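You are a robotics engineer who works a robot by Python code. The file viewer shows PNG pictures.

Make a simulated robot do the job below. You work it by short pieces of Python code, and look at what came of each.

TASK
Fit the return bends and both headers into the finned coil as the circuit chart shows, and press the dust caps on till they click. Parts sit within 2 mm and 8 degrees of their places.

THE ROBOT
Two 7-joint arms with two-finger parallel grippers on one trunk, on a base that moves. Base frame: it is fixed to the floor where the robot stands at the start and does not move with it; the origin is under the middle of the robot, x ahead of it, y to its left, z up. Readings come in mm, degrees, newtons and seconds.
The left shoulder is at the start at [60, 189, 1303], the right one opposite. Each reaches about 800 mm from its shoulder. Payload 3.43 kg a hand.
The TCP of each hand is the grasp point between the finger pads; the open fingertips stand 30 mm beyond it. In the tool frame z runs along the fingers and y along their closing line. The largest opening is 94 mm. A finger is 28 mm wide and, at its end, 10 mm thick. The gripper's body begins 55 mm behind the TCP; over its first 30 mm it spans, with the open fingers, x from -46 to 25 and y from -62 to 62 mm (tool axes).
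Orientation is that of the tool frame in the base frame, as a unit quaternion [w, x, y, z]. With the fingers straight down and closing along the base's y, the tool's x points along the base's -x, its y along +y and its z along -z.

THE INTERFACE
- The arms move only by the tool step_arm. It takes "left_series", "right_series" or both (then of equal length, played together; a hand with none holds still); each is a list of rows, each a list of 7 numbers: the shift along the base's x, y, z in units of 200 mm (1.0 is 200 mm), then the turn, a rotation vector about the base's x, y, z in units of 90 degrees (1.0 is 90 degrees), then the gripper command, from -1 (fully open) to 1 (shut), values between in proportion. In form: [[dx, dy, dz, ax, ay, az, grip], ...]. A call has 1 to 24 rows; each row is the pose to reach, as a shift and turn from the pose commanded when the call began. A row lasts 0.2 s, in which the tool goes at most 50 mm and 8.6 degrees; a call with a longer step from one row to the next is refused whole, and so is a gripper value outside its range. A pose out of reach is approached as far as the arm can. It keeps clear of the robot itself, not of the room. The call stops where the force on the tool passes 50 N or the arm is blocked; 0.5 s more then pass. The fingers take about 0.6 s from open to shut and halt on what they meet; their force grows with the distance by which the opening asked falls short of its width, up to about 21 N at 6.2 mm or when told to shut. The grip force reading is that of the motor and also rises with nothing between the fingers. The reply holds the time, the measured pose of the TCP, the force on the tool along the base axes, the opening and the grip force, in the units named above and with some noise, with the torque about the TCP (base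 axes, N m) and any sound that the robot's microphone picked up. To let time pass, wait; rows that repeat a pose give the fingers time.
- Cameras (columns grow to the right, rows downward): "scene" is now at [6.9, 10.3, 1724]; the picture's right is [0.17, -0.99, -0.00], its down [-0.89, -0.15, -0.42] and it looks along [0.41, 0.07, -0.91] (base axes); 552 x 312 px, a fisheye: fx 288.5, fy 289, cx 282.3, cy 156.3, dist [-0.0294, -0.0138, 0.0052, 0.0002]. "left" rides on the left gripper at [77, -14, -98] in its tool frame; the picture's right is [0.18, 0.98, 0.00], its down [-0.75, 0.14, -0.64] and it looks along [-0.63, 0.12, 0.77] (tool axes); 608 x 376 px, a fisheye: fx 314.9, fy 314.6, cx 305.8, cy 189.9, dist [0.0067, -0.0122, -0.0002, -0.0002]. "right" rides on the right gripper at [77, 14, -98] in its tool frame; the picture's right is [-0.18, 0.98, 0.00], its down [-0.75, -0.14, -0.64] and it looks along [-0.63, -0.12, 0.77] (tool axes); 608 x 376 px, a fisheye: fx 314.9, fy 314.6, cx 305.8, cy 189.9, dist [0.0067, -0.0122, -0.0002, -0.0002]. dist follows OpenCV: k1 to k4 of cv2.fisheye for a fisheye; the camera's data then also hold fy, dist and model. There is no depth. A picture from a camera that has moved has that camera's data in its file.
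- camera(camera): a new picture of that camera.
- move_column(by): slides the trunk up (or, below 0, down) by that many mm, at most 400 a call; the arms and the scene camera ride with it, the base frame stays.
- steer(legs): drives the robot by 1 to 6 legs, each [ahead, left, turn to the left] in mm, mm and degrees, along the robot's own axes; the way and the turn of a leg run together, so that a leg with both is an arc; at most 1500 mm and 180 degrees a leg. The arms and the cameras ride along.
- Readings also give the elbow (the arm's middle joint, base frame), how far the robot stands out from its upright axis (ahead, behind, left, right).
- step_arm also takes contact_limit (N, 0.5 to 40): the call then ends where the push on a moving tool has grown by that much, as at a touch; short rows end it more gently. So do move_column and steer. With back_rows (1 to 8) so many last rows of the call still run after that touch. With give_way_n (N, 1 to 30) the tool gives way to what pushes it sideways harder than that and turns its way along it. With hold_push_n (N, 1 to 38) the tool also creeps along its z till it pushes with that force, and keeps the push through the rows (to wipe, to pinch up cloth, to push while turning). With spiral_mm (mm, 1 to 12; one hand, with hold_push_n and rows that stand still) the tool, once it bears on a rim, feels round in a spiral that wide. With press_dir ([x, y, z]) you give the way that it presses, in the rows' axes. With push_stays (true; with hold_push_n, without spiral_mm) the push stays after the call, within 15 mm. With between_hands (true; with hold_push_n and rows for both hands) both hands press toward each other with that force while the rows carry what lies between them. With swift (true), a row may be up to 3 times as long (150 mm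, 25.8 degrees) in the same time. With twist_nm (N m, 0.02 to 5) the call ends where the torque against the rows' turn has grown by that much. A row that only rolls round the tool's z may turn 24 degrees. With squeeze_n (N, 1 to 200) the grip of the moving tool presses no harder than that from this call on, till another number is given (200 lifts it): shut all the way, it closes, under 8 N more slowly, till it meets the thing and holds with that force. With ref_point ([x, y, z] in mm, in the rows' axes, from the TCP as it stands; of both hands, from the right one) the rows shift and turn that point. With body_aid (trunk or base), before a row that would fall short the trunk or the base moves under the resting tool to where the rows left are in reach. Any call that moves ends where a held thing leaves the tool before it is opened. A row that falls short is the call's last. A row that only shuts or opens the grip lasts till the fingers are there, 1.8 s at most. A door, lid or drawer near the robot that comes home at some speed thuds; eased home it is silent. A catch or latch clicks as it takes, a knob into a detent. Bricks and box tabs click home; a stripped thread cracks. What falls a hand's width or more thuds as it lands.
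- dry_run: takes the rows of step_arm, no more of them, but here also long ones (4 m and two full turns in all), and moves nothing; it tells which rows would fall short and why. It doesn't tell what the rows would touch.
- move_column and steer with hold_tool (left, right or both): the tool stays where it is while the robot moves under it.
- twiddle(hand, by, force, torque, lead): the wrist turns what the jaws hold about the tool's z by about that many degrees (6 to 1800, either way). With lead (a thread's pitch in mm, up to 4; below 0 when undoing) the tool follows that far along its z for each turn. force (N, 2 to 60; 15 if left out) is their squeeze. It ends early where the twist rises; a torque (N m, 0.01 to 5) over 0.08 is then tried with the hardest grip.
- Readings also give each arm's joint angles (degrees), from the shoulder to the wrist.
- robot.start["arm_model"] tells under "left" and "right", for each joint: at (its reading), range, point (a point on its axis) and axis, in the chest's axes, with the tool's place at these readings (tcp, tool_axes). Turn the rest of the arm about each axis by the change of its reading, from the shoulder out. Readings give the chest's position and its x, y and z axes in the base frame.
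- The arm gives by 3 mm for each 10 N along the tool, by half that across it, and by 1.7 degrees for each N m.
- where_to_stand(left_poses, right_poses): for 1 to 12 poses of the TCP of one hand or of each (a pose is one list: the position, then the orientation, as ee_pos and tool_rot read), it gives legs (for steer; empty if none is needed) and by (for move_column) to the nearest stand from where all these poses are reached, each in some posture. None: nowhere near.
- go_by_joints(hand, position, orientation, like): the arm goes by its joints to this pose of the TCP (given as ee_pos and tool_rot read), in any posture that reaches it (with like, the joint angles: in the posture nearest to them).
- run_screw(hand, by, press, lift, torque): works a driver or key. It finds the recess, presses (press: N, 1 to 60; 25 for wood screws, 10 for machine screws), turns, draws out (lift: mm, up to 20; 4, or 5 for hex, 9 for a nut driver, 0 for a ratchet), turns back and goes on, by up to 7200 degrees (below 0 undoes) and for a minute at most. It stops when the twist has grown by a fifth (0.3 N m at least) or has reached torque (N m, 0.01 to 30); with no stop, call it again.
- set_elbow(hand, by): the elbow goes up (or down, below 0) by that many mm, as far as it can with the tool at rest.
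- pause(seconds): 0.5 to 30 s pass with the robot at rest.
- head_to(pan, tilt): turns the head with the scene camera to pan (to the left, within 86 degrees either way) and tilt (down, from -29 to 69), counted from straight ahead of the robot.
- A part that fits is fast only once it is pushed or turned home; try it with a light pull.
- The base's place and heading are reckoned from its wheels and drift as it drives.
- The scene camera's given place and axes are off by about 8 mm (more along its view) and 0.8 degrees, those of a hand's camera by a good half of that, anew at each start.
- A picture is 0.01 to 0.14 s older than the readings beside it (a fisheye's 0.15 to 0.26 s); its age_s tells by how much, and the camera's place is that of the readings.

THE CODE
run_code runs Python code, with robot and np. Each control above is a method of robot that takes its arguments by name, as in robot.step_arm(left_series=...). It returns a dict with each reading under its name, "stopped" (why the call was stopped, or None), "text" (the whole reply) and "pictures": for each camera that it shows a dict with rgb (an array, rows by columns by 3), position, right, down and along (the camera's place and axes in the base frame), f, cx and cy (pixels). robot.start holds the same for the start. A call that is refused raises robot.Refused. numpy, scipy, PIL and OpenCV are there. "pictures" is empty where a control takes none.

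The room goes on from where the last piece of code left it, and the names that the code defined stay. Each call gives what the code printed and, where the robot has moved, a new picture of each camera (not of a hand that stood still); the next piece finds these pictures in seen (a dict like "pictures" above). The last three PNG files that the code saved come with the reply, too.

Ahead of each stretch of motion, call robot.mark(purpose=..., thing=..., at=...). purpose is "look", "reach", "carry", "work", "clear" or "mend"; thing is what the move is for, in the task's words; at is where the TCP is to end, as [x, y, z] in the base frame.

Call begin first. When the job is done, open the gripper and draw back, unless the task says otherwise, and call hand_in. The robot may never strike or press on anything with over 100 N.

Request:
begin()

```text
The code runs in /workdir/runs/start0.
t: 0.0
left_ee_pos: [474.4, 250.8, 1105.2]
left_tool_rot: [0.0, 0.0, 1.0, 0.0]
left_ft_force: [-0.3, -0.1, -0.6]
left_ft_torque: [-0.02, 0.0, 0.01]
left_finger_gap: 94.2
left_grasp_force: 0.0
left_joint angles: [8.4, 36.7, 10.4, 98.2, 0.0, 34.6, -8.4]
left_elbow: [290.8, 223.9, 1514.8]
right_ee_pos: [322.2, -434.3, 1167.1]
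right_tool_rot: [0.0, 0.0, 1.0, -0.001]
right_ft_force: [0.2, -0.2, 0.8]
right_ft_torque: [-0.01, 0.0, 0.0]
right_finger_gap: 93.9
right_grasp_force: 0.0
right_joint angles: [43.4, 18.3, 14.7, 109.8, 0.0, 37.0, -43.5]
right_elbow: [181.0, -304.6, 1569.0]
trunk travel left (down, up): [-875.0, 115.0]
robot x, y, heading: [-0.6, -0.6, -0.1]
stands out: [522.0, 230.0, 311.0, 497.0]
chest position: [2.2, -1.5, 1302.8]
chest axes: [[1.0, 0.0, -0.0016], [0.0, 1.0, 0.0005], [0.0016, -0.0005, 1.0]]
head pan, tilt: [9.8, 65.0]
at 0 s; pictures: scene, right, left
```

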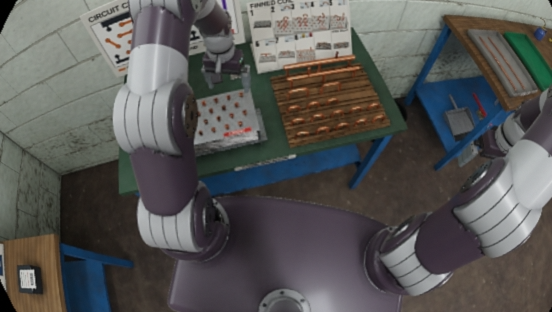

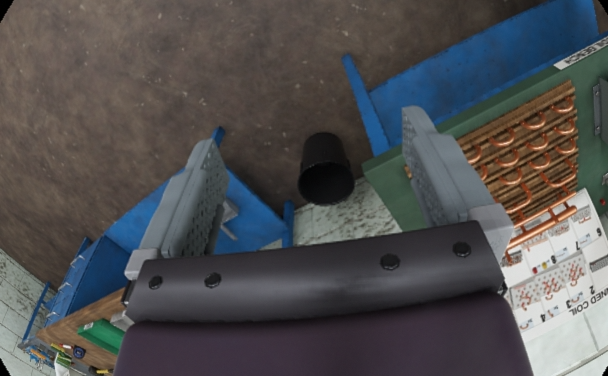

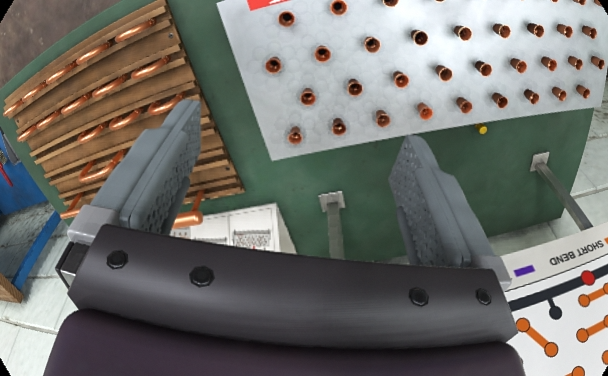

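```python
from PIL import Image
import cv2, json
def save(p, name, s=3, box=None):
    a = p['rgb'] if isinstance(p, dict) else p
    if box: a = a[box[1]:box[3], box[0]:box[2]]
    a = cv2.resize(np.ascontiguousarray(a), None, fx=s, fy=s, interpolation=cv2.INTER_CUBIC)
    Image.fromarray(a).save(name)
st = robot.start
print(st.keys())
for k,p in st['pictures'].items():
    print(k, {a:(b if a!='rgb' else b.shape) for a,b in p.items()})
print(st['arm_model'])
save(st['pictures']['scene'],'scene.png',3)
save(st['pictures']['left'],'left.png',3)
save(st['pictures']['right'],'right.png',3)
print([m for m in dir(robot) if not m.startswith('_')])
```

```text
dict_keys(['stopped', 'text', 't', 'left_ee_pos', 'left_tool_rot', 'left_ft_force', 'left_ft_torque', 'left_finger_gap', 'left_grasp_force', 'left_joint angles', 'left_elbow', 'right_ee_pos', 'right_tool_rot', 'right_ft_force', 'right_ft_torque', 'right_finger_gap', 'right_grasp_force', 'right_joint angles', 'right_elbow', 'trunk travel left (down, up)', 'robot x, y, heading', 'stands out', 'chest position', 'chest axes', 'head pan, tilt', 'pictures', 'arm_model'])
scene {'position': array([   6.9,   10.3, 1724. ]), 'right': array([ 1.707e-01, -9.853e-01, -8.000e-04]), 'down': array([-0.8937, -0.1545, -0.4213]), 'along': array([ 0.415 ,  0.0726, -0.9069]), 'f': 288.5, 'cx': 282.3, 'cy': 156.3, 'fy': 289.0, 'dist': array([-0.0294, -0.0138,  0.0052,  0.0002]), 'model': 'fisheye', 'age_s': 0.232, 'rgb': (312, 552, 3)}
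right {'position': array([ 244.1, -420.4, 1264.9]), 'right': array([ 1.826e-01,  9.832e-01, -7.000e-04]), 'down': array([ 0.7526, -0.1393,  0.6436]), 'along': array([ 0.6327, -0.1181, -0.7654]), 'f': 314.9, 'cx': 305.8, 'cy': 189.9, 'fy': 314.6, 'dist': array([ 0.0067, -0.0122, -0.0002, -0.0002]), 'model': 'fisheye', 'age_s': 0.242, 'rgb': (376, 608, 3)}
left {'position': array([ 397.6,  234.7, 1202.2]), 'right': array([-0.1844,  0.9828,  0.0019]), 'down': array([0.7544, 0.1403, 0.6412]), 'along': array([ 0.6299,  0.1197, -0.7674]), 'f': 314.9, 'cx': 305.8, 'cy': 189.9, 'fy': 314.6, 'dist': array([ 0.0067, -0.0122, -0.0002, -0.0002]), 'model': 'fisheye', 'age_s': 0.191, 'rgb': (376, 608, 3)}
{'left': {'at': [8.37, 36.72, 10.39, 98.24, 0.0, 34.62, -8.37], 'range': [[-129.0, 129.0], [-18.0, 155.0], [-26.0, 95.0], [2.0, 147.0], [-164.0, 164.0], [-115.0, 55.0], [-172.0, 172.0]], 'point': [[58.1, 189.4, -99.6], [58.0, 189.5, 0.4], [151.7, 203.4, 127.8], [290.0, 223.8, 210.7], [367.0, 235.0, 159.3], [470.7, 250.2, 8.1], [470.8, 250.2, -61.9]], 'axis': [[-0.0016, 0.0005, 1.0], [-0.1455, 0.9894, -0.0007], [-0.1455, 0.9894, -0.0007], [-0.1455, 0.9894, -0.0007], [-0.5639, -0.0823, 0.8218], [-0.1456, 0.9893, -0.0007], [-0.0021, 0.0004, 1.0]], 'slides': [False, False, False, False, False, False, False], 'tcp': [471.1, 250.1, -196.9], 'tool_axes': [[-1.0, 0.0, -0.0021], [0.0, 1.0, -0.0004], [0.0021, -0.0004, -1.0]]}, 'right': {'at': [43.43, 18.31, 14.73, 109.8, 0.04, 36.99, -43.47], 'range': [[-129.0, 129.0], [-18.0, 155.0], [-26.0, 95.0], [2.0, 147.0], [-164.0, 164.0], [-115.0, 55.0], [-172.0, 172.0]], 'point': [[58.1, -188.2, -99.4], [58.0, -188.2, 0.6], [94.0, -222.4, 151.4], [177.8, -301.8, 265.7], [235.9, -356.8, 217.8], [316.8, -433.3, 71.4], [317.1, -433.4, 1.4]], 'axis': [[0.0016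, -0.0005, -1.0], [0.6875, 0.7262, 0.0007], [0.6875, 0.7262, 0.0007], [0.6875, 0.7262, 0.0007], [0.4399, -0.4157, -0.7961], [0.6879, 0.7258, 0.0011], [0.0039, -0.0022, -1.0]], 'slides': [False, False, False, False, False, False, False], 'tcp': [317.6, -433.7, -133.6], 'tool_axes': [[-1.0, 0.0, -0.0039], [0.0, 1.0, -0.0022], [0.0039, -0.0022, -1.0]]}}
['Refused', 'start']
at 0 s; pictures: scene.png, left.png, right.png
```

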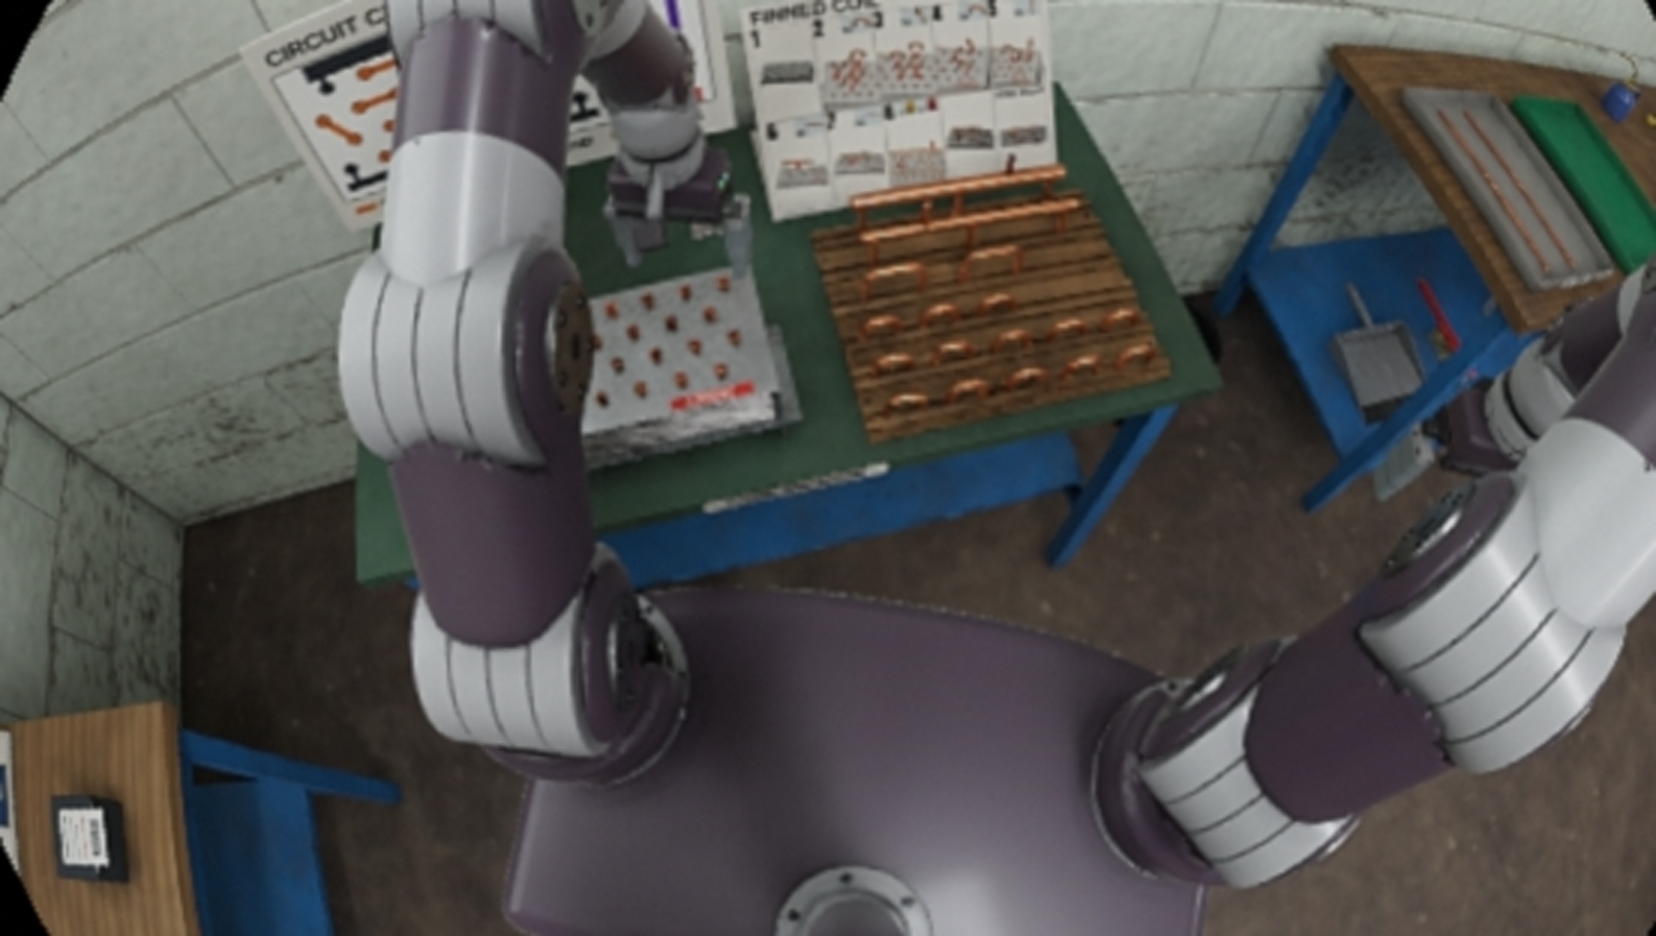

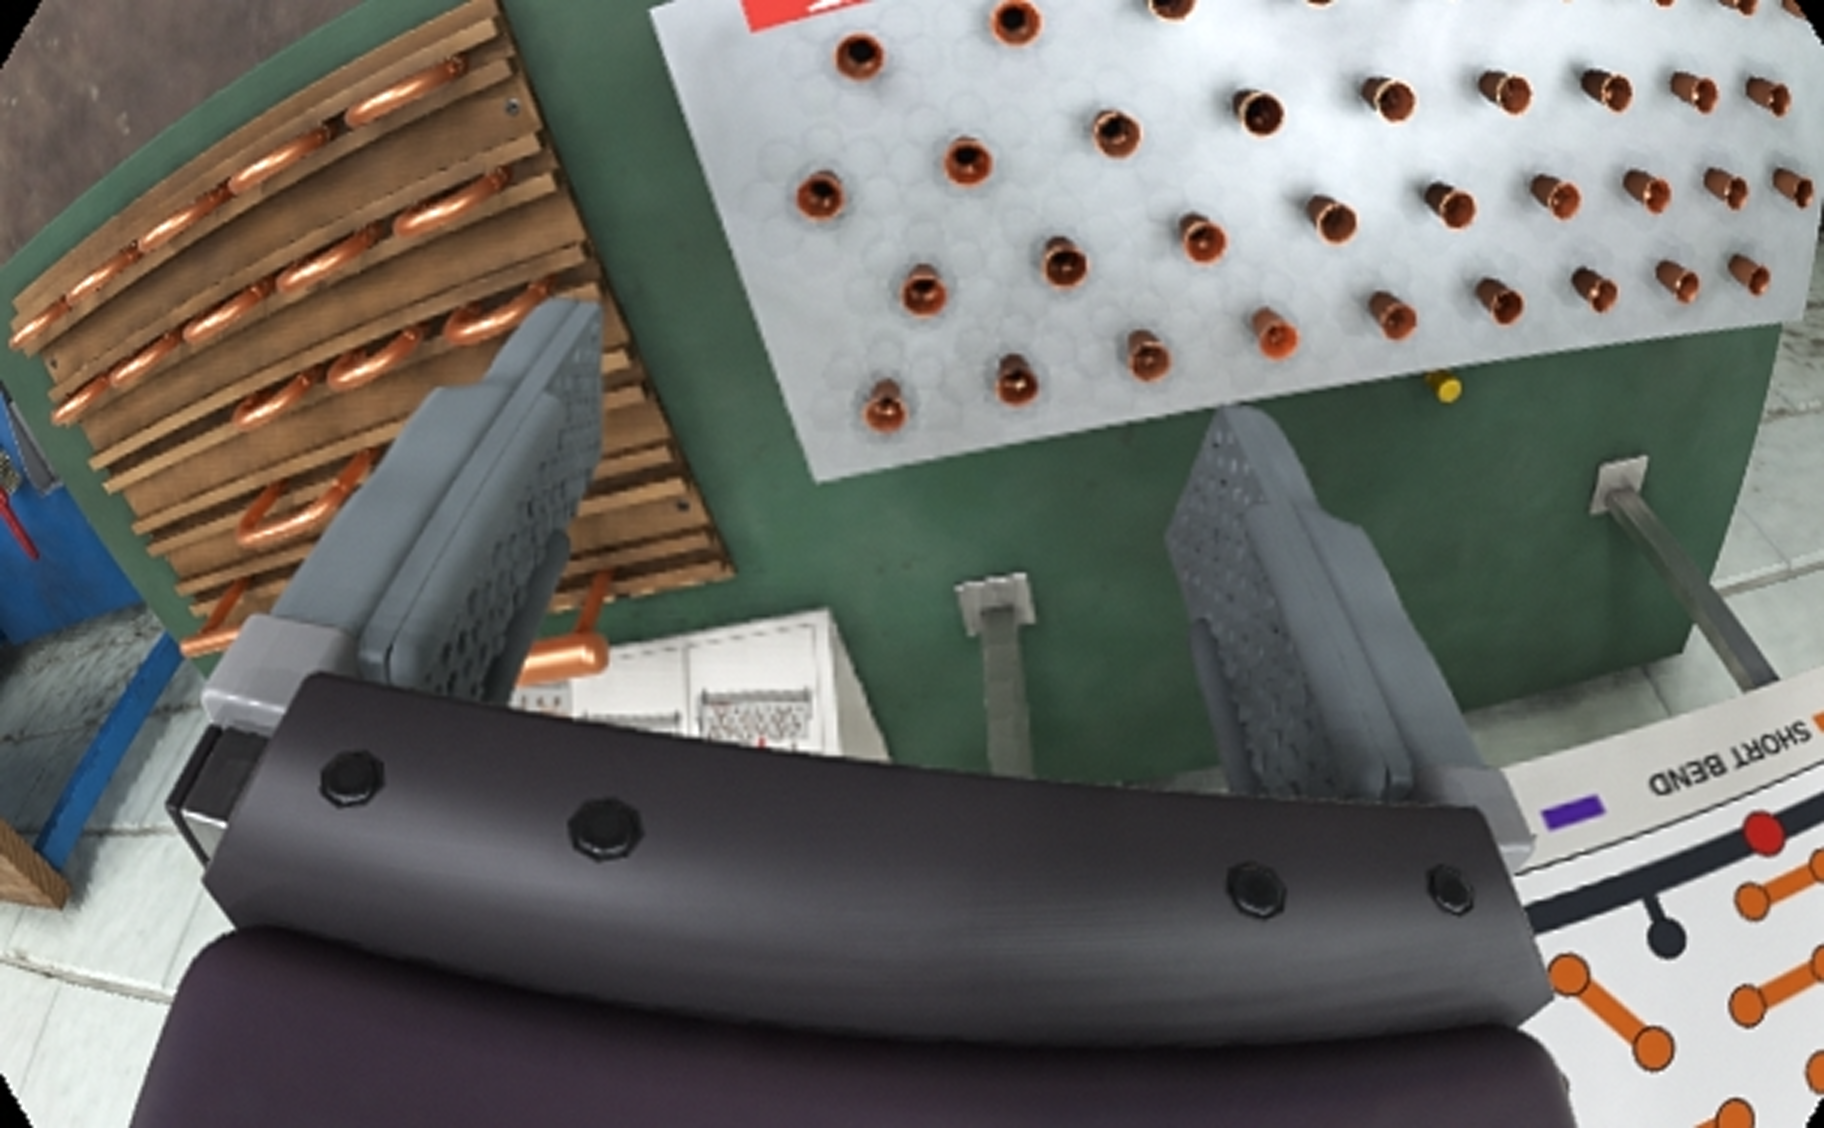

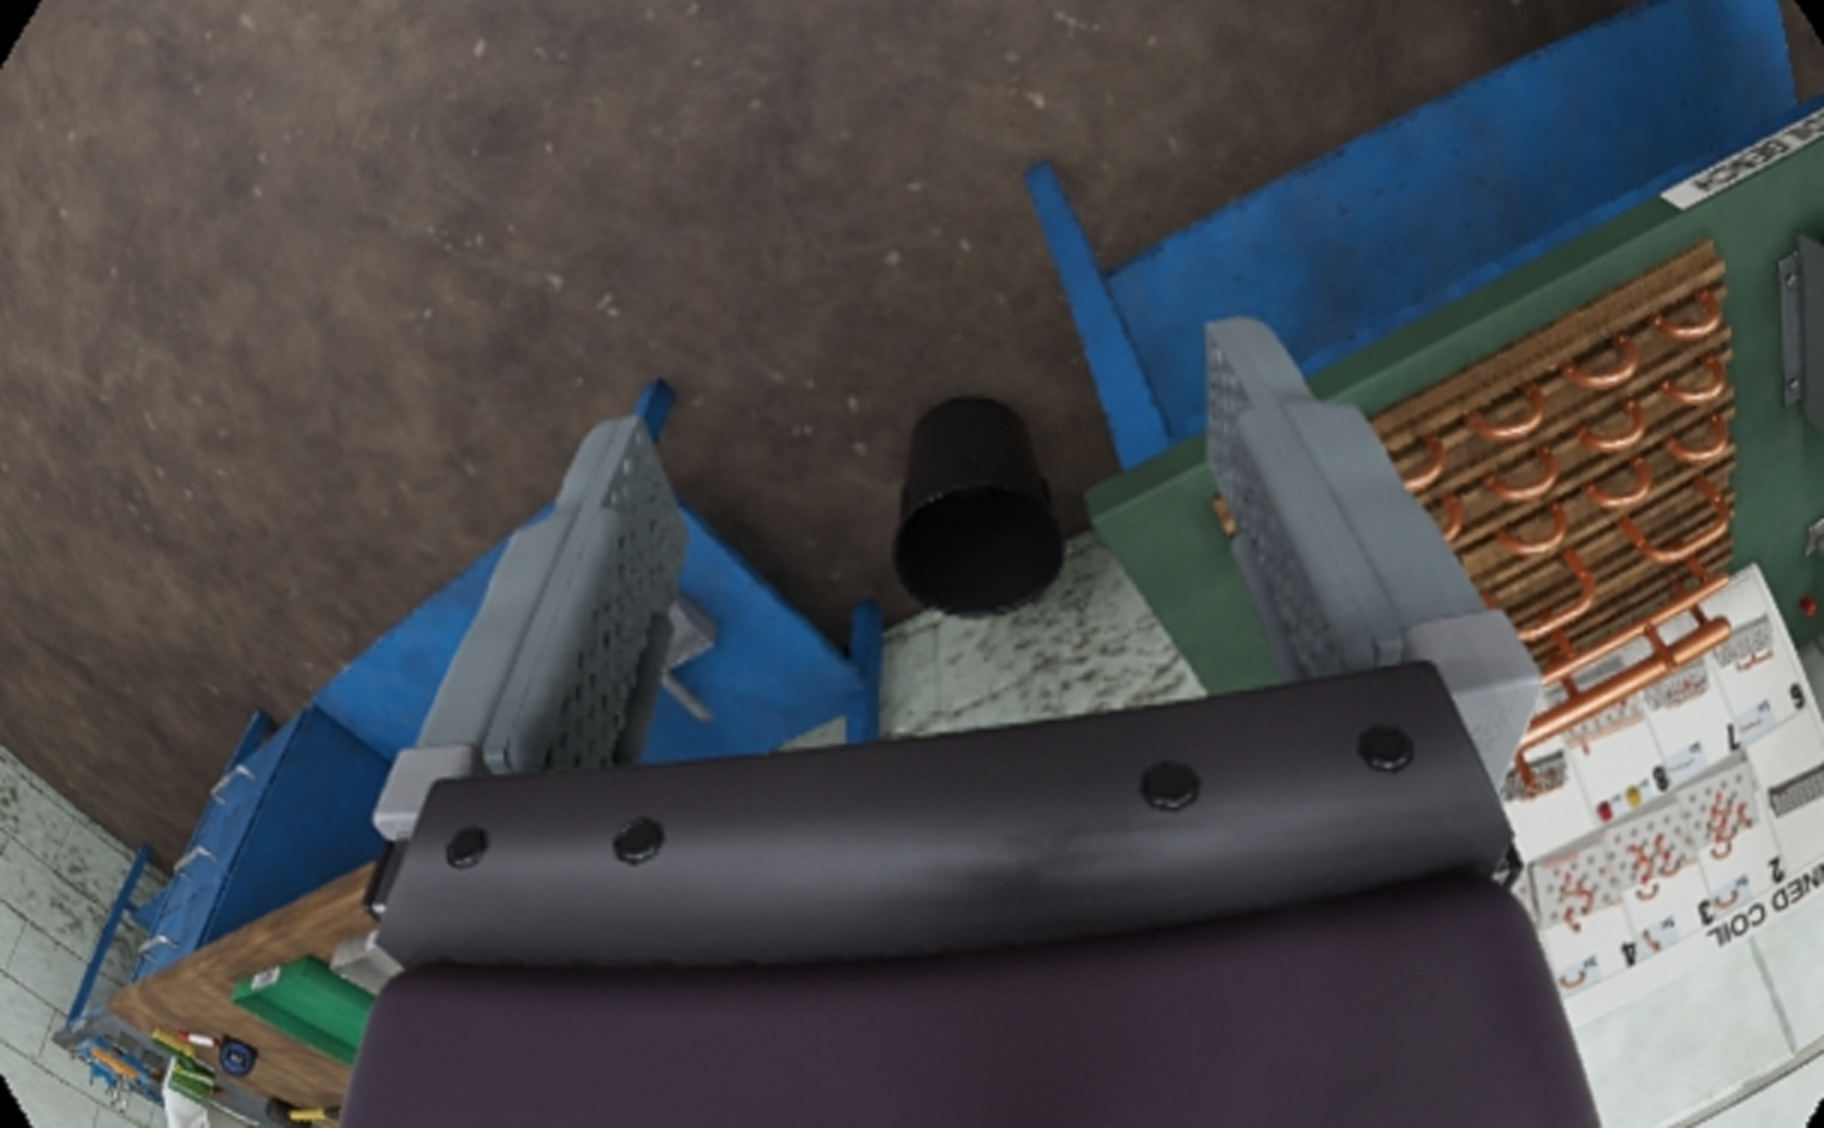

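```python
from scipy.spatial.transform import Rotation as Rot
from scipy.optimize import least_squares
np.set_printoptions(precision=2, suppress=True, linewidth=160)
def Rcam(p): return np.array([p['right'],p['down'],p['along']]).T   # cam->base
def proj(p, X):
    X=np.atleast_2d(np.asarray(X,float))
    c=(X-p['position'])@Rcam(p)
    r=np.hypot(c[:,0],c[:,1]); th=np.arctan2(r,c[:,2]); k=p['dist']
    thd=th*(1+k[0]*th**2+k[1]*th**4+k[2]*th**6+k[3]*th**8)
    s=thd/np.maximum(r,1e-9)
    return np.stack([p['cx']+p['f']*c[:,0]*s, p['cy']+p['fy']*c[:,1]*s],1)
def ray(p, uv):
    uv=np.atleast_2d(np.asarray(uv,float))
    x=(uv[:,0]-p['cx'])/p['f']; y=(uv[:,1]-p['cy'])/p['fy']
    thd=np.hypot(x,y); th=thd.copy(); k=p['dist']
    for i in range(12):
        f=th*(1+k[0]*th**2+k[1]*th**4+k[2]*th**6+k[3]*th**8)-thd
        df=1+3*k[0]*th**2+5*k[1]*th**4+7*k[2]*th**6+9*k[3]*th**8
        th=th-f/df
    s=np.sin(th)/np.maximum(thd,1e-9)
    d=np.stack([x*s,y*s,np.cos(th)],1)
    return d@Rcam(p).T
def onz(p, uv, z):
    d=ray(p,uv); t=(z-p['position'][2])/d[:,2]
    return p['position']+d*t[:,None]
def tri(obs):
    A=np.zeros((3,3)); b=np.zeros(3)
    for p,uv in obs:
        d=ray(p,uv)[0]; M=np.eye(3)-np.outer(d,d); A+=M; b+=M@p['position']
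    X=np.linalg.solve(A,b)
    return X,[np.round(proj(p,X)[0]-uv,1) for p,uv in obs]
def u3(u,v,s=3,o=(0,0)): return np.array([(u+0.5)/s-0.5+o[0],(v+0.5)/s-0.5+o[1]])
P0=st['pictures']; S,L,Rr=P0['scene'],P0['left'],P0['right']
print('plate far right corner',tri([(S,u3(750,265)),(L,u3(818,483))]))
print('plate near right corner',tri([(S,u3(780,392)),(L,u3(650,10))]))
print('tube far right',tri([(S,u3(724,283)),(L,u3(885,412))]))
print('tube 2',tri([(S,u3(710,313)),(L,u3(924,295))]))
print('tube 3',tri([(S,u3(735,336)),(L,u3(820,197))]))
print('tube 4',tri([(S,u3(721,370)),(L,u3(860,57))]))
print('tray far left',tri([(S,u3(812,235)),(L,u3(735,575))]))
print('tray near left',tri([(S,u3(872,442)),(Rr,u3(1712,242))]))
print('bench near right',tri([(S,u3(1220,385)),(Rr,u3(1087,492))]))
print('sheet left bottom',tri([(S,u3(775,220)),(L,u3(828,610)),(Rr,u3(1758,565))]))
```

```text
plate far right corner (array([602.93, 233.42, 924.87]), [array([-0.8,  2.5]), array([-2.8,  8.1])])
plate near right corner (array([438.39, 163.13, 936.87]), [array([-1.6,  1.3]), array([-6.,  5.])])
tube far right (array([542.59, 246.86, 968.34]), [array([-1.6,  2.2]), array([-6.3,  8.3])])
tube 2 (array([494.28, 248.55, 984.14]), [array([-1.9,  1.3]), array([-8.1,  5.3])])
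tube 3 (array([478.19, 218.81, 969.89]), [array([-1.9,  1.5]), array([-7.8,  6. ])])
tube 4 (array([438.59, 223.49, 968.16]), [array([-1.6,  0.8]), array([-7. ,  3.4])])
tray far left (array([774.63, 195.42, 786.09]), [array([-0.1,  2.2]), array([-0.2,  5.4])])
tray near left (array([457.22,  61.01, 805.48]), [array([-0.2,  2.7]), array([0.8, 4.9])])
bench near right (array([ 617.37, -379.94,  791.91]), [array([-1.3,  5. ]), array([ 0.6, 11. ])])
sheet left bottom (array([775.42, 251.92, 798.18]), [array([-0.9,  3.7]), array([-0.4,  3.1]), array([-0.3,  4. ])])
at 0 s; pictures: none, as the robot has not moved
```

```python
def rect(p, origin, ex, ey, w, h, res=1.0, img=None):
    # picture of a plane: columns along ex, rows along ey
    xs=np.arange(0,w,res); ys=np.arange(0,h,res)
    G=np.asarray(origin,float)+xs[None,:,None]*np.asarray(ex,float)+ys[:,None,None]*np.asarray(ey,float)
    uv=proj(p,G.reshape(-1,3)).reshape(len(ys),len(xs),2).astype(np.float32)
    return cv2.remap(p['rgb'] if img is None else img,uv[...,0],uv[...,1],cv2.INTER_CUBIC)
print('bench corners', onz(S,[u3(358,580),u3(1220,385),u3(1058,85)],790))
print('bench legs floor', onz(S,[u3(1057,565)],0), onz(Rr,[u3(1037,168)],0))
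print('room corner', onz(S,[u3(185,522),u3(352,476),u3(183,700)],0))
print('left table', onz(S,[u3(165,705),u3(0,722),u3(195,930)],790), onz(S,[u3(398,795)],0))
print('right table', onz(S,[u3(1520,332),u3(1333,47),u3(1650,280)],790), onz(S,[u3(1310,505),u3(1222,315)],0))
print('yellow', onz(L,[u3(1447,388)],810), 'red', onz(Rr,[u3(1808,605)],805))
print('chart posts', onz(L,[u3(995,603),u3(1620,487)],790))
a=np.radians(22); U=np.array([np.cos(a),np.sin(a),0]); V=np.array([-np.sin(a),np.cos(a),0])
im=rect(S,U*1100+V*800+[0,0,800],-V,-U,1500,900,1.0); Image.fromarray(im).save('map.png')
im=rect(L,U*800+V*500+[0,0,968],-V,-U,600,400,0.4); Image.fromarray(im).save('mapL.png')
im=rect(Rr,U*1000+V*0+[0,0,830],-V,-U,600,650,0.6); Image.fromarray(im).save('mapR.png')
```

```text
bench corners [[ 174.96  675.76  790.  ]
 [ 643.92 -387.79  790.  ]
 [1207.13 -144.61  790.  ]]
bench legs floor [[ 651.16 -331.3     0.  ]] [[ 618.33 -327.66    0.  ]]
room corner [[ 327.78 1925.71    0.  ]
 [ 568.02 1367.43    0.  ]
 [-130.67 1710.89    0.  ]]
left table [[ -87.16  968.04  790.  ]
 [-280.35 1432.97  790.  ]
 [-373.88  822.6   790.  ]] [[-131.95  974.46    0.  ]]
right table [[  897.51 -1031.25   790.  ]
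 [ 1588.78  -764.91   790.  ]
 [ 1209.68 -1622.98   790.  ]] [[ 893.77 -965.14    0.  ]
 [1404.85 -744.03    0.  ]]
yellow [[547.69 542.95 810.  ]] red [[825.99 357.08 805.  ]]
chart posts [[752.03 347.76 790.  ]
 [583.44 732.48 790.  ]]
at 0 s; pictures: map.png, mapL.png, mapR.png
```

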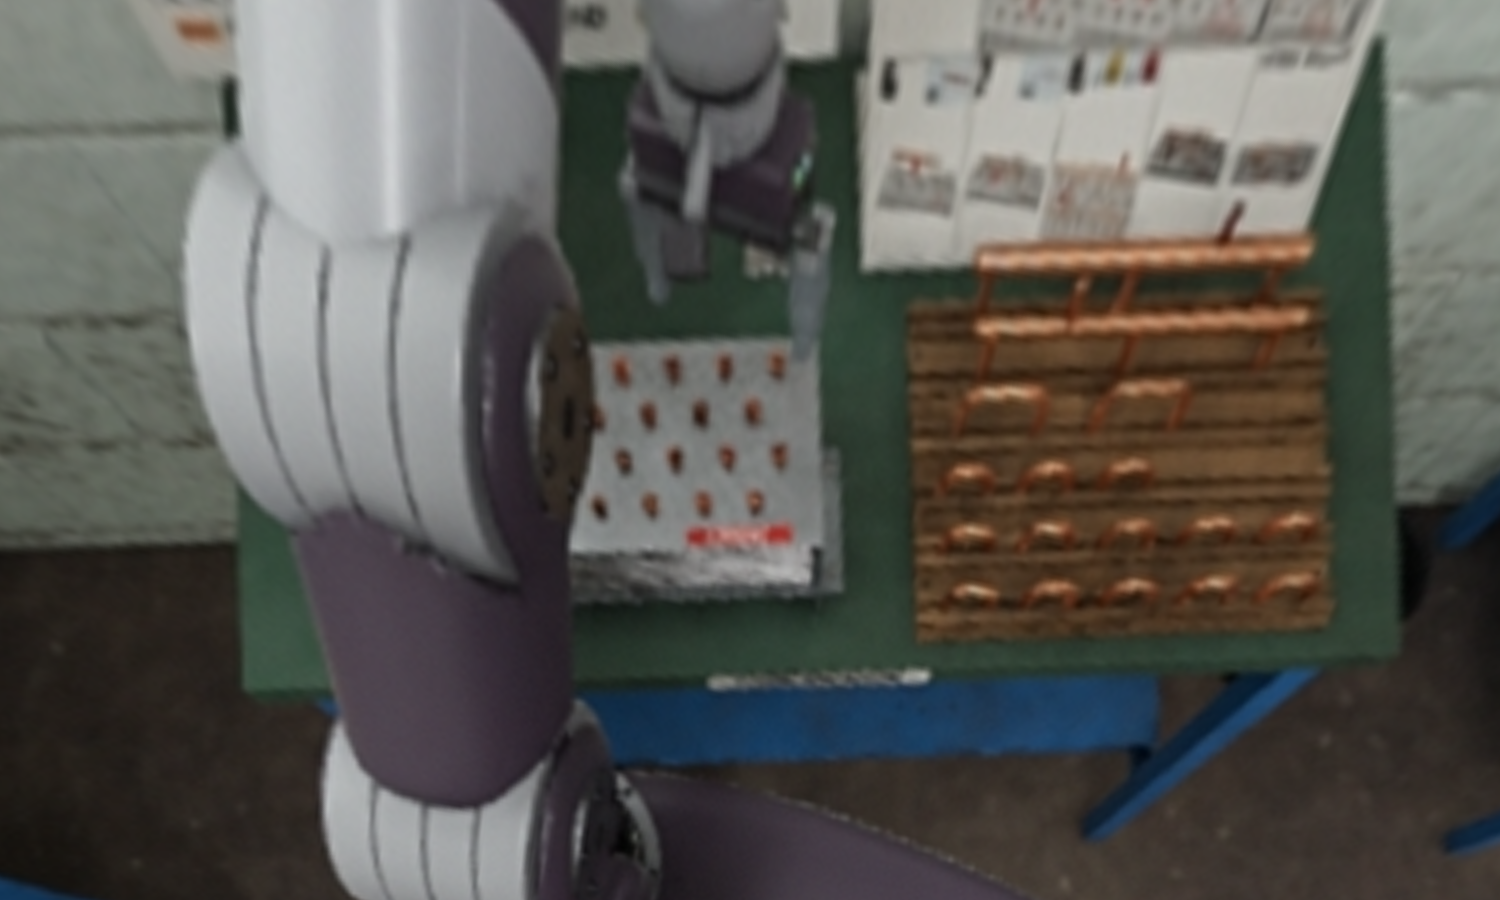

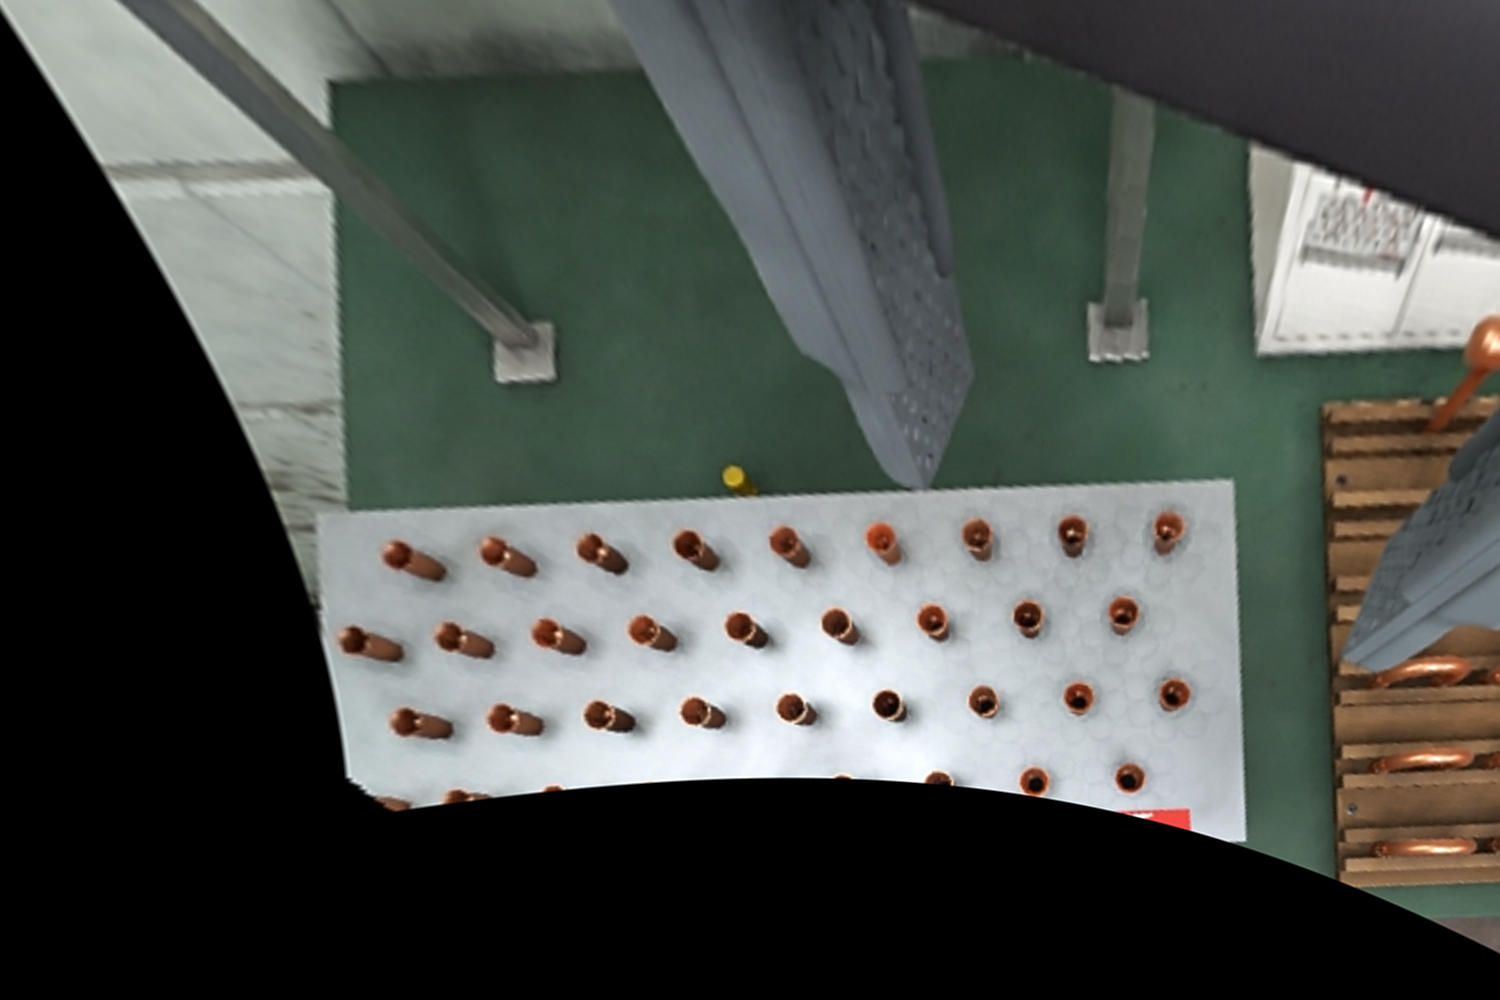

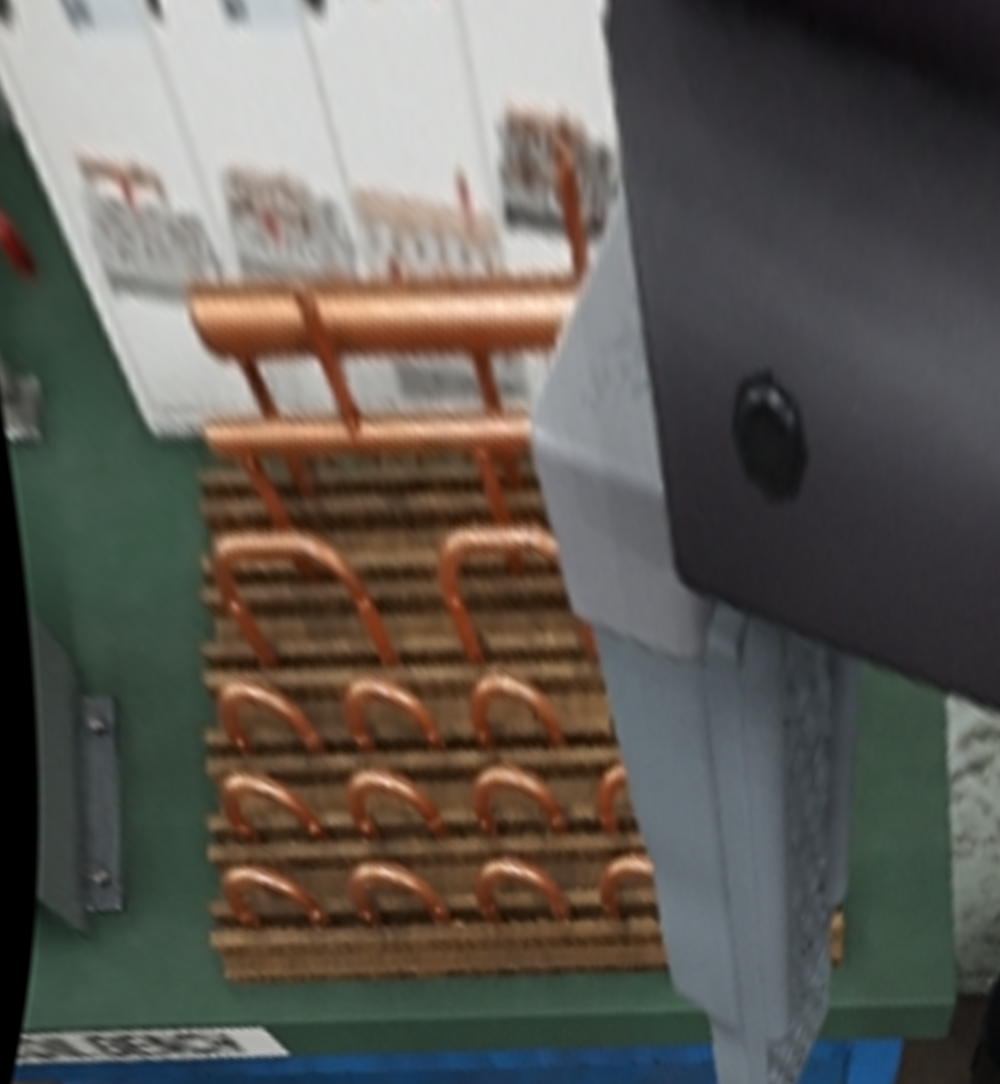

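```python
from scipy.spatial.transform import Slerp
from scipy.interpolate import CubicSpline, PchipInterpolator
def q2R(q): return Rot.from_quat([q[1],q[2],q[3],q[0]])
def R2q(R): q=R.as_quat(); return [q[3],q[0],q[1],q[2]]
RDOWN=q2R([0,0,1,0])
def Ryaw(d): return Rot.from_euler('z',d,degrees=True)*RDOWN
def yaw_of(R): return (R*RDOWN.inv()).as_euler('zyx',degrees=True)
last=st
cmd={h:[np.array(st[h+'_ee_pos'],float), RDOWN] for h in ('left','right')}
grip={'left':-1.0,'right':-1.0}
def g_of(gap): return float(np.clip(1-2*gap/94.0,-1,1))
def meas(h,r=None):
    r=r or last
    return np.array(r[h+'_ee_pos'],float), q2R(r[h+'_tool_rot'])
def plan(h, wps, vmax=42., wmax=7.8, blend=25., ease=True, g=None, gspan=(0,1)):
    """wps: list of (pos, Rot or None). Rounded polyline, eased in and out; returns absolute poses per row."""
    p0,R0=cmd[h]
    ps=[p0]+[np.asarray(w[0],float) for w in wps]
    Rs=[R0]
    for w in wps: Rs.append(w[1] if w[1] is not None else Rs[-1])
    seg=[max(np.linalg.norm(ps[i+1]-ps[i])/vmax, np.degrees((Rs[i+1]*Rs[i].inv()).magnitude())/wmax,1e-3) for i in range(len(wps))]
    T=np.concatenate([[0],np.cumsum(seg)])
    sl=Slerp(T,Rot.concatenate(Rs)); ps=np.array(ps)
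    def pos(t):
        x=np.array([np.interp(t,T,ps[:,k]) for k in range(3)])
        for i in range(1,len(ps)-1):
            la=np.linalg.norm(ps[i]-ps[i-1]); lb=np.linalg.norm(ps[i+1]-ps[i])
            if la<1e-6 or lb<1e-6: continue
            b=min(blend,la*0.5,lb*0.5); ta=T[i]-seg[i-1]*b/la; tb=T[i]+seg[i]*b/lb
            if ta<t<tb:
                s=(t-ta)/(tb-ta); A=ps[i]+(ps[i-1]-ps[i])*b/la; B=ps[i]+(ps[i+1]-ps[i])*b/lb
                x=(1-s)**2*A+2*s*(1-s)*ps[i]+s*s*B
        return x
    tot=T[-1]
    if ease:
        n=int(np.ceil(tot+1.0)); w=np.ones(n)
        if n>=3: w[0]=0.55; w[-1]=0.45
    else:
        n=max(1,int(np.ceil(tot-1e-6))); w=np.ones(n)
    ts=np.minimum(np.cumsum(w)/w.sum()*tot,tot)
    g0=grip[h]; g1=g0 if g is None else g
    out=[]
    for i,t in enumerate(ts):
        f=np.clip(((i+1)/n-gspan[0])/max(gspan[1]-gspan[0],1e-6),0,1)
        out.append((pos(t),sl(t),g0+(g1-g0)*f))
    return out
def rows_of(h,poses):
    p0,R0=cmd[h]
    return [[*map(float,(p-p0)/200.),*map(float,(R*R0.inv()).as_rotvec()/(np.pi/2)),float(g)] for p,R,g in poses]
def brief(h,r=None):
    r=r or last
    p,R=meas(h,r)
    print(h,'t',r['t'],'pos',p,'ypr',yaw_of(R),'F',r[h+'_ft_force'],'T',r[h+'_ft_torque'],'gap',r[h+'_finger_gap'],'gf',r[h+'_grasp_force'],'stop',r['stopped'])
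def run(ps, quiet=False, **kw):
    """ps: {hand: poses}"""
    global last
    n=max(len(v) for v in ps.values())
    ps={h:v+[v[-1]]*(n-len(v)) for h,v in ps.items()}
    k=int(np.ceil(n/24)); step=int(np.ceil(n/k))
    for i in range(0,n,step):
        r=robot.step_arm(**{h+'_series':rows_of(h,v[i:i+step]) for h,v in ps.items()},**kw); last=r
        for h,v in ps.items():
            e=v[min(i+step,n)-1]; grip[h]=e[2]
            cmd[h]=[e[0].copy(),e[1]]
            if r['stopped'] or 'hold_push_n' in kw or 'give_way_n' in kw: cmd[h][0]=meas(h)[0]
        if r['stopped']: break
    if not quiet:
        for h in ps: brief(h)
    return r
def move(h,wps,g=None,kw={},quiet=False,**k): return run({h:plan(h,wps,g=g,**k)},quiet=quiet,**kw)
def dry(h,wps):
    r=robot.dry_run(**{h+'_series':rows_of(h,[(np.asarray(p,float),R,grip[h]) for p,R in wps])})
    return r['text']
tg=np.array([340,0,1110.])
print(dry('left',[(tg,Ryaw(-90))]))
robot.mark(purpose='look',thing='circuit chart and rack of return bends',at=tg.tolist())
r=move('left',[(tg,Ryaw(-90))])
print(r['text'])
r=robot.head_to(pan=28,tilt=44); print(r['text'], r['pictures'].keys())
```

```text
every row is in reach
left t 3.7 pos [ 339.7   -0.2 1110.8] ypr [-89.84   0.16  -0.  ] F [-0.1, 0.4, 0.0] T [-0.01, 0.01, -0.03] gap 94.2 gf 0.1 stop None
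t: 3.7
left_ee_pos: [339.7, -0.2, 1110.8]
left_tool_rot: [-0.001, 0.706, 0.708, -0.001]
left_ft_force: [-0.1, 0.4, 0.0]
left_ft_torque: [-0.01, 0.01, -0.03]
left_finger_gap: 94.2
left_grasp_force: 0.1
left_joint angles: [-33.9, 23.3, 17.0, 114.9, 0.3, 24.9, -56.2]
left_elbow: [217.6, 82.1, 1543.8]
right_ee_pos: [322.3, -434.7, 1166.9]
right_tool_rot: [0.0, 0.0, 1.0, 0.0]
right_ft_force: [-0.1, -0.2, 0.6]
right_ft_torque: [0.01, 0.01, -0.04]
right_finger_gap: 93.9
right_grasp_force: 0.1
right_joint angles: [43.3, 18.4, 14.7, 109.7, 0.0, 37.1, -43.3]
right_elbow: [180.9, -301.4, 1568.1]
left joints allow a turn about the tool's z of: [110.0, -220.0]
trunk travel left (down, up): [-875.0, 115.0]
robot x, y, heading: [-0.6, -0.6, -0.1]
stands out: [403.0, 230.0, 278.0, 497.0]
chest position: [1.3, -0.8, 1301.5]
chest axes: [[1.0, 0.0, -0.0012], [0.0, 1.0, 0.0013], [0.0012, -0.0013, 1.0]]
head pan, tilt: [9.8, 65.0]
t: 4.9
left_ee_pos: [339.7, -0.2, 1110.7]
left_tool_rot: [-0.003, 0.706, 0.708, -0.001]
left_ft_force: [-0.7, -0.3, -0.1]
left_ft_torque: [-0.01, 0.0, 0.01]
left_finger_gap: 94.2
left_grasp_force: 0.1
left_joint angles: [-33.9, 23.3, 17.0, 114.9, 0.3, 25.0, -56.1]
left_elbow: [217.6, 82.1, 1543.8]
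right_ee_pos: [322.2, -434.7, 1166.9]
right_tool_rot: [0.0, 0.0, 1.0, 0.0]
right_ft_force: [-0.1, 0.1, 0.0]
right_ft_torque: [0.0, 0.0, -0.03]
right_finger_gap: 93.9
right_grasp_force: 0.1
right_joint angles: [43.3, 18.4, 14.7, 109.7, 0.0, 37.1, -43.3]
right_elbow: [180.9, -301.4, 1568.1]
trunk travel left (down, up): [-875.0, 115.0]
robot x, y, heading: [-0.6, -0.6, -0.1]
stands out: [403.0, 230.0, 278.0, 497.0]
chest position: [1.3, -0.8, 1301.5]
chest axes: [[1.0, 0.0, -0.0011], [0.0, 1.0, 0.0013], [0.0011, -0.0013, 1.0]]
head pan, tilt: [28.1, 44.0] dict_keys([])
at 5 s; pictures: scene, left
```

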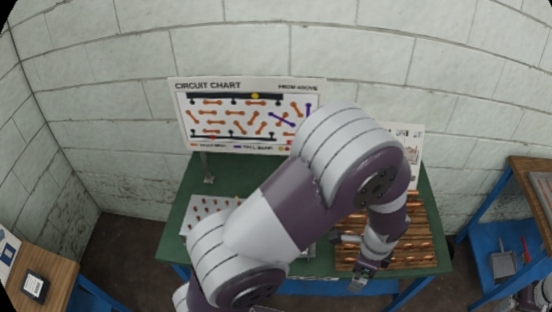

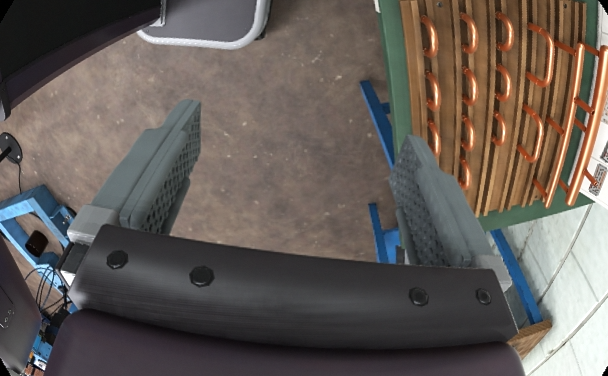

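```python
def cams(name,n=4):
    ps=[robot.camera(camera=name) for i in range(n)]
    pics=[r['pictures'][name] for r in ps]
    p=dict(pics[-1]); p['rgb']=np.mean([q['rgb'].astype(float) for q in pics],0).round().astype(np.uint8)
    for k in ('position','right','down','along'): p[k]=np.mean([q[k] for q in pics],0)
    if name!='scene' and name+'_ee_pos' in ps[0]:
        p['tcp']=np.mean([r[name+'_ee_pos'] for r in ps],0)
        p['R']=Rot.concatenate([q2R(r[name+'_tool_rot']) for r in ps]).mean()
        p['gap']=np.mean([r[name+'_finger_gap'] for r in ps])
    p['name']=name
    return p
r=robot.camera(camera='left'); print(r.keys()); print(r['text'])
S1=cams('scene',6); L1=cams('left',4)
save(S1,'chart.png',9,(160,70,340,165))
save(L1,'left.png',3)
for z in (0,100,200,300):
    print(z,onz(L1,[(140,30),(160,42),(240,45),(258,37),(268,5)],z)[:,:2].round().tolist())
```

```text
dict_keys(['stopped', 'text', 'taken', 'pictures'])
taken
0 [[-305.0, -216.0], [-211.0, -265.0], [126.0, -249.0], [192.0, -207.0], [210.0, -76.0]]
100 [[-253.0, -191.0], [-166.0, -237.0], [143.0, -222.0], [203.0, -184.0], [220.0, -64.0]]
200 [[-200.0, -167.0], [-122.0, -208.0], [159.0, -195.0], [214.0, -160.0], [230.0, -51.0]]
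300 [[-148.0, -143.0], [-77.0, -180.0], [176.0, -168.0], [225.0, -137.0], [239.0, -38.0]]
at 5 s; pictures: chart.png, left.png
```

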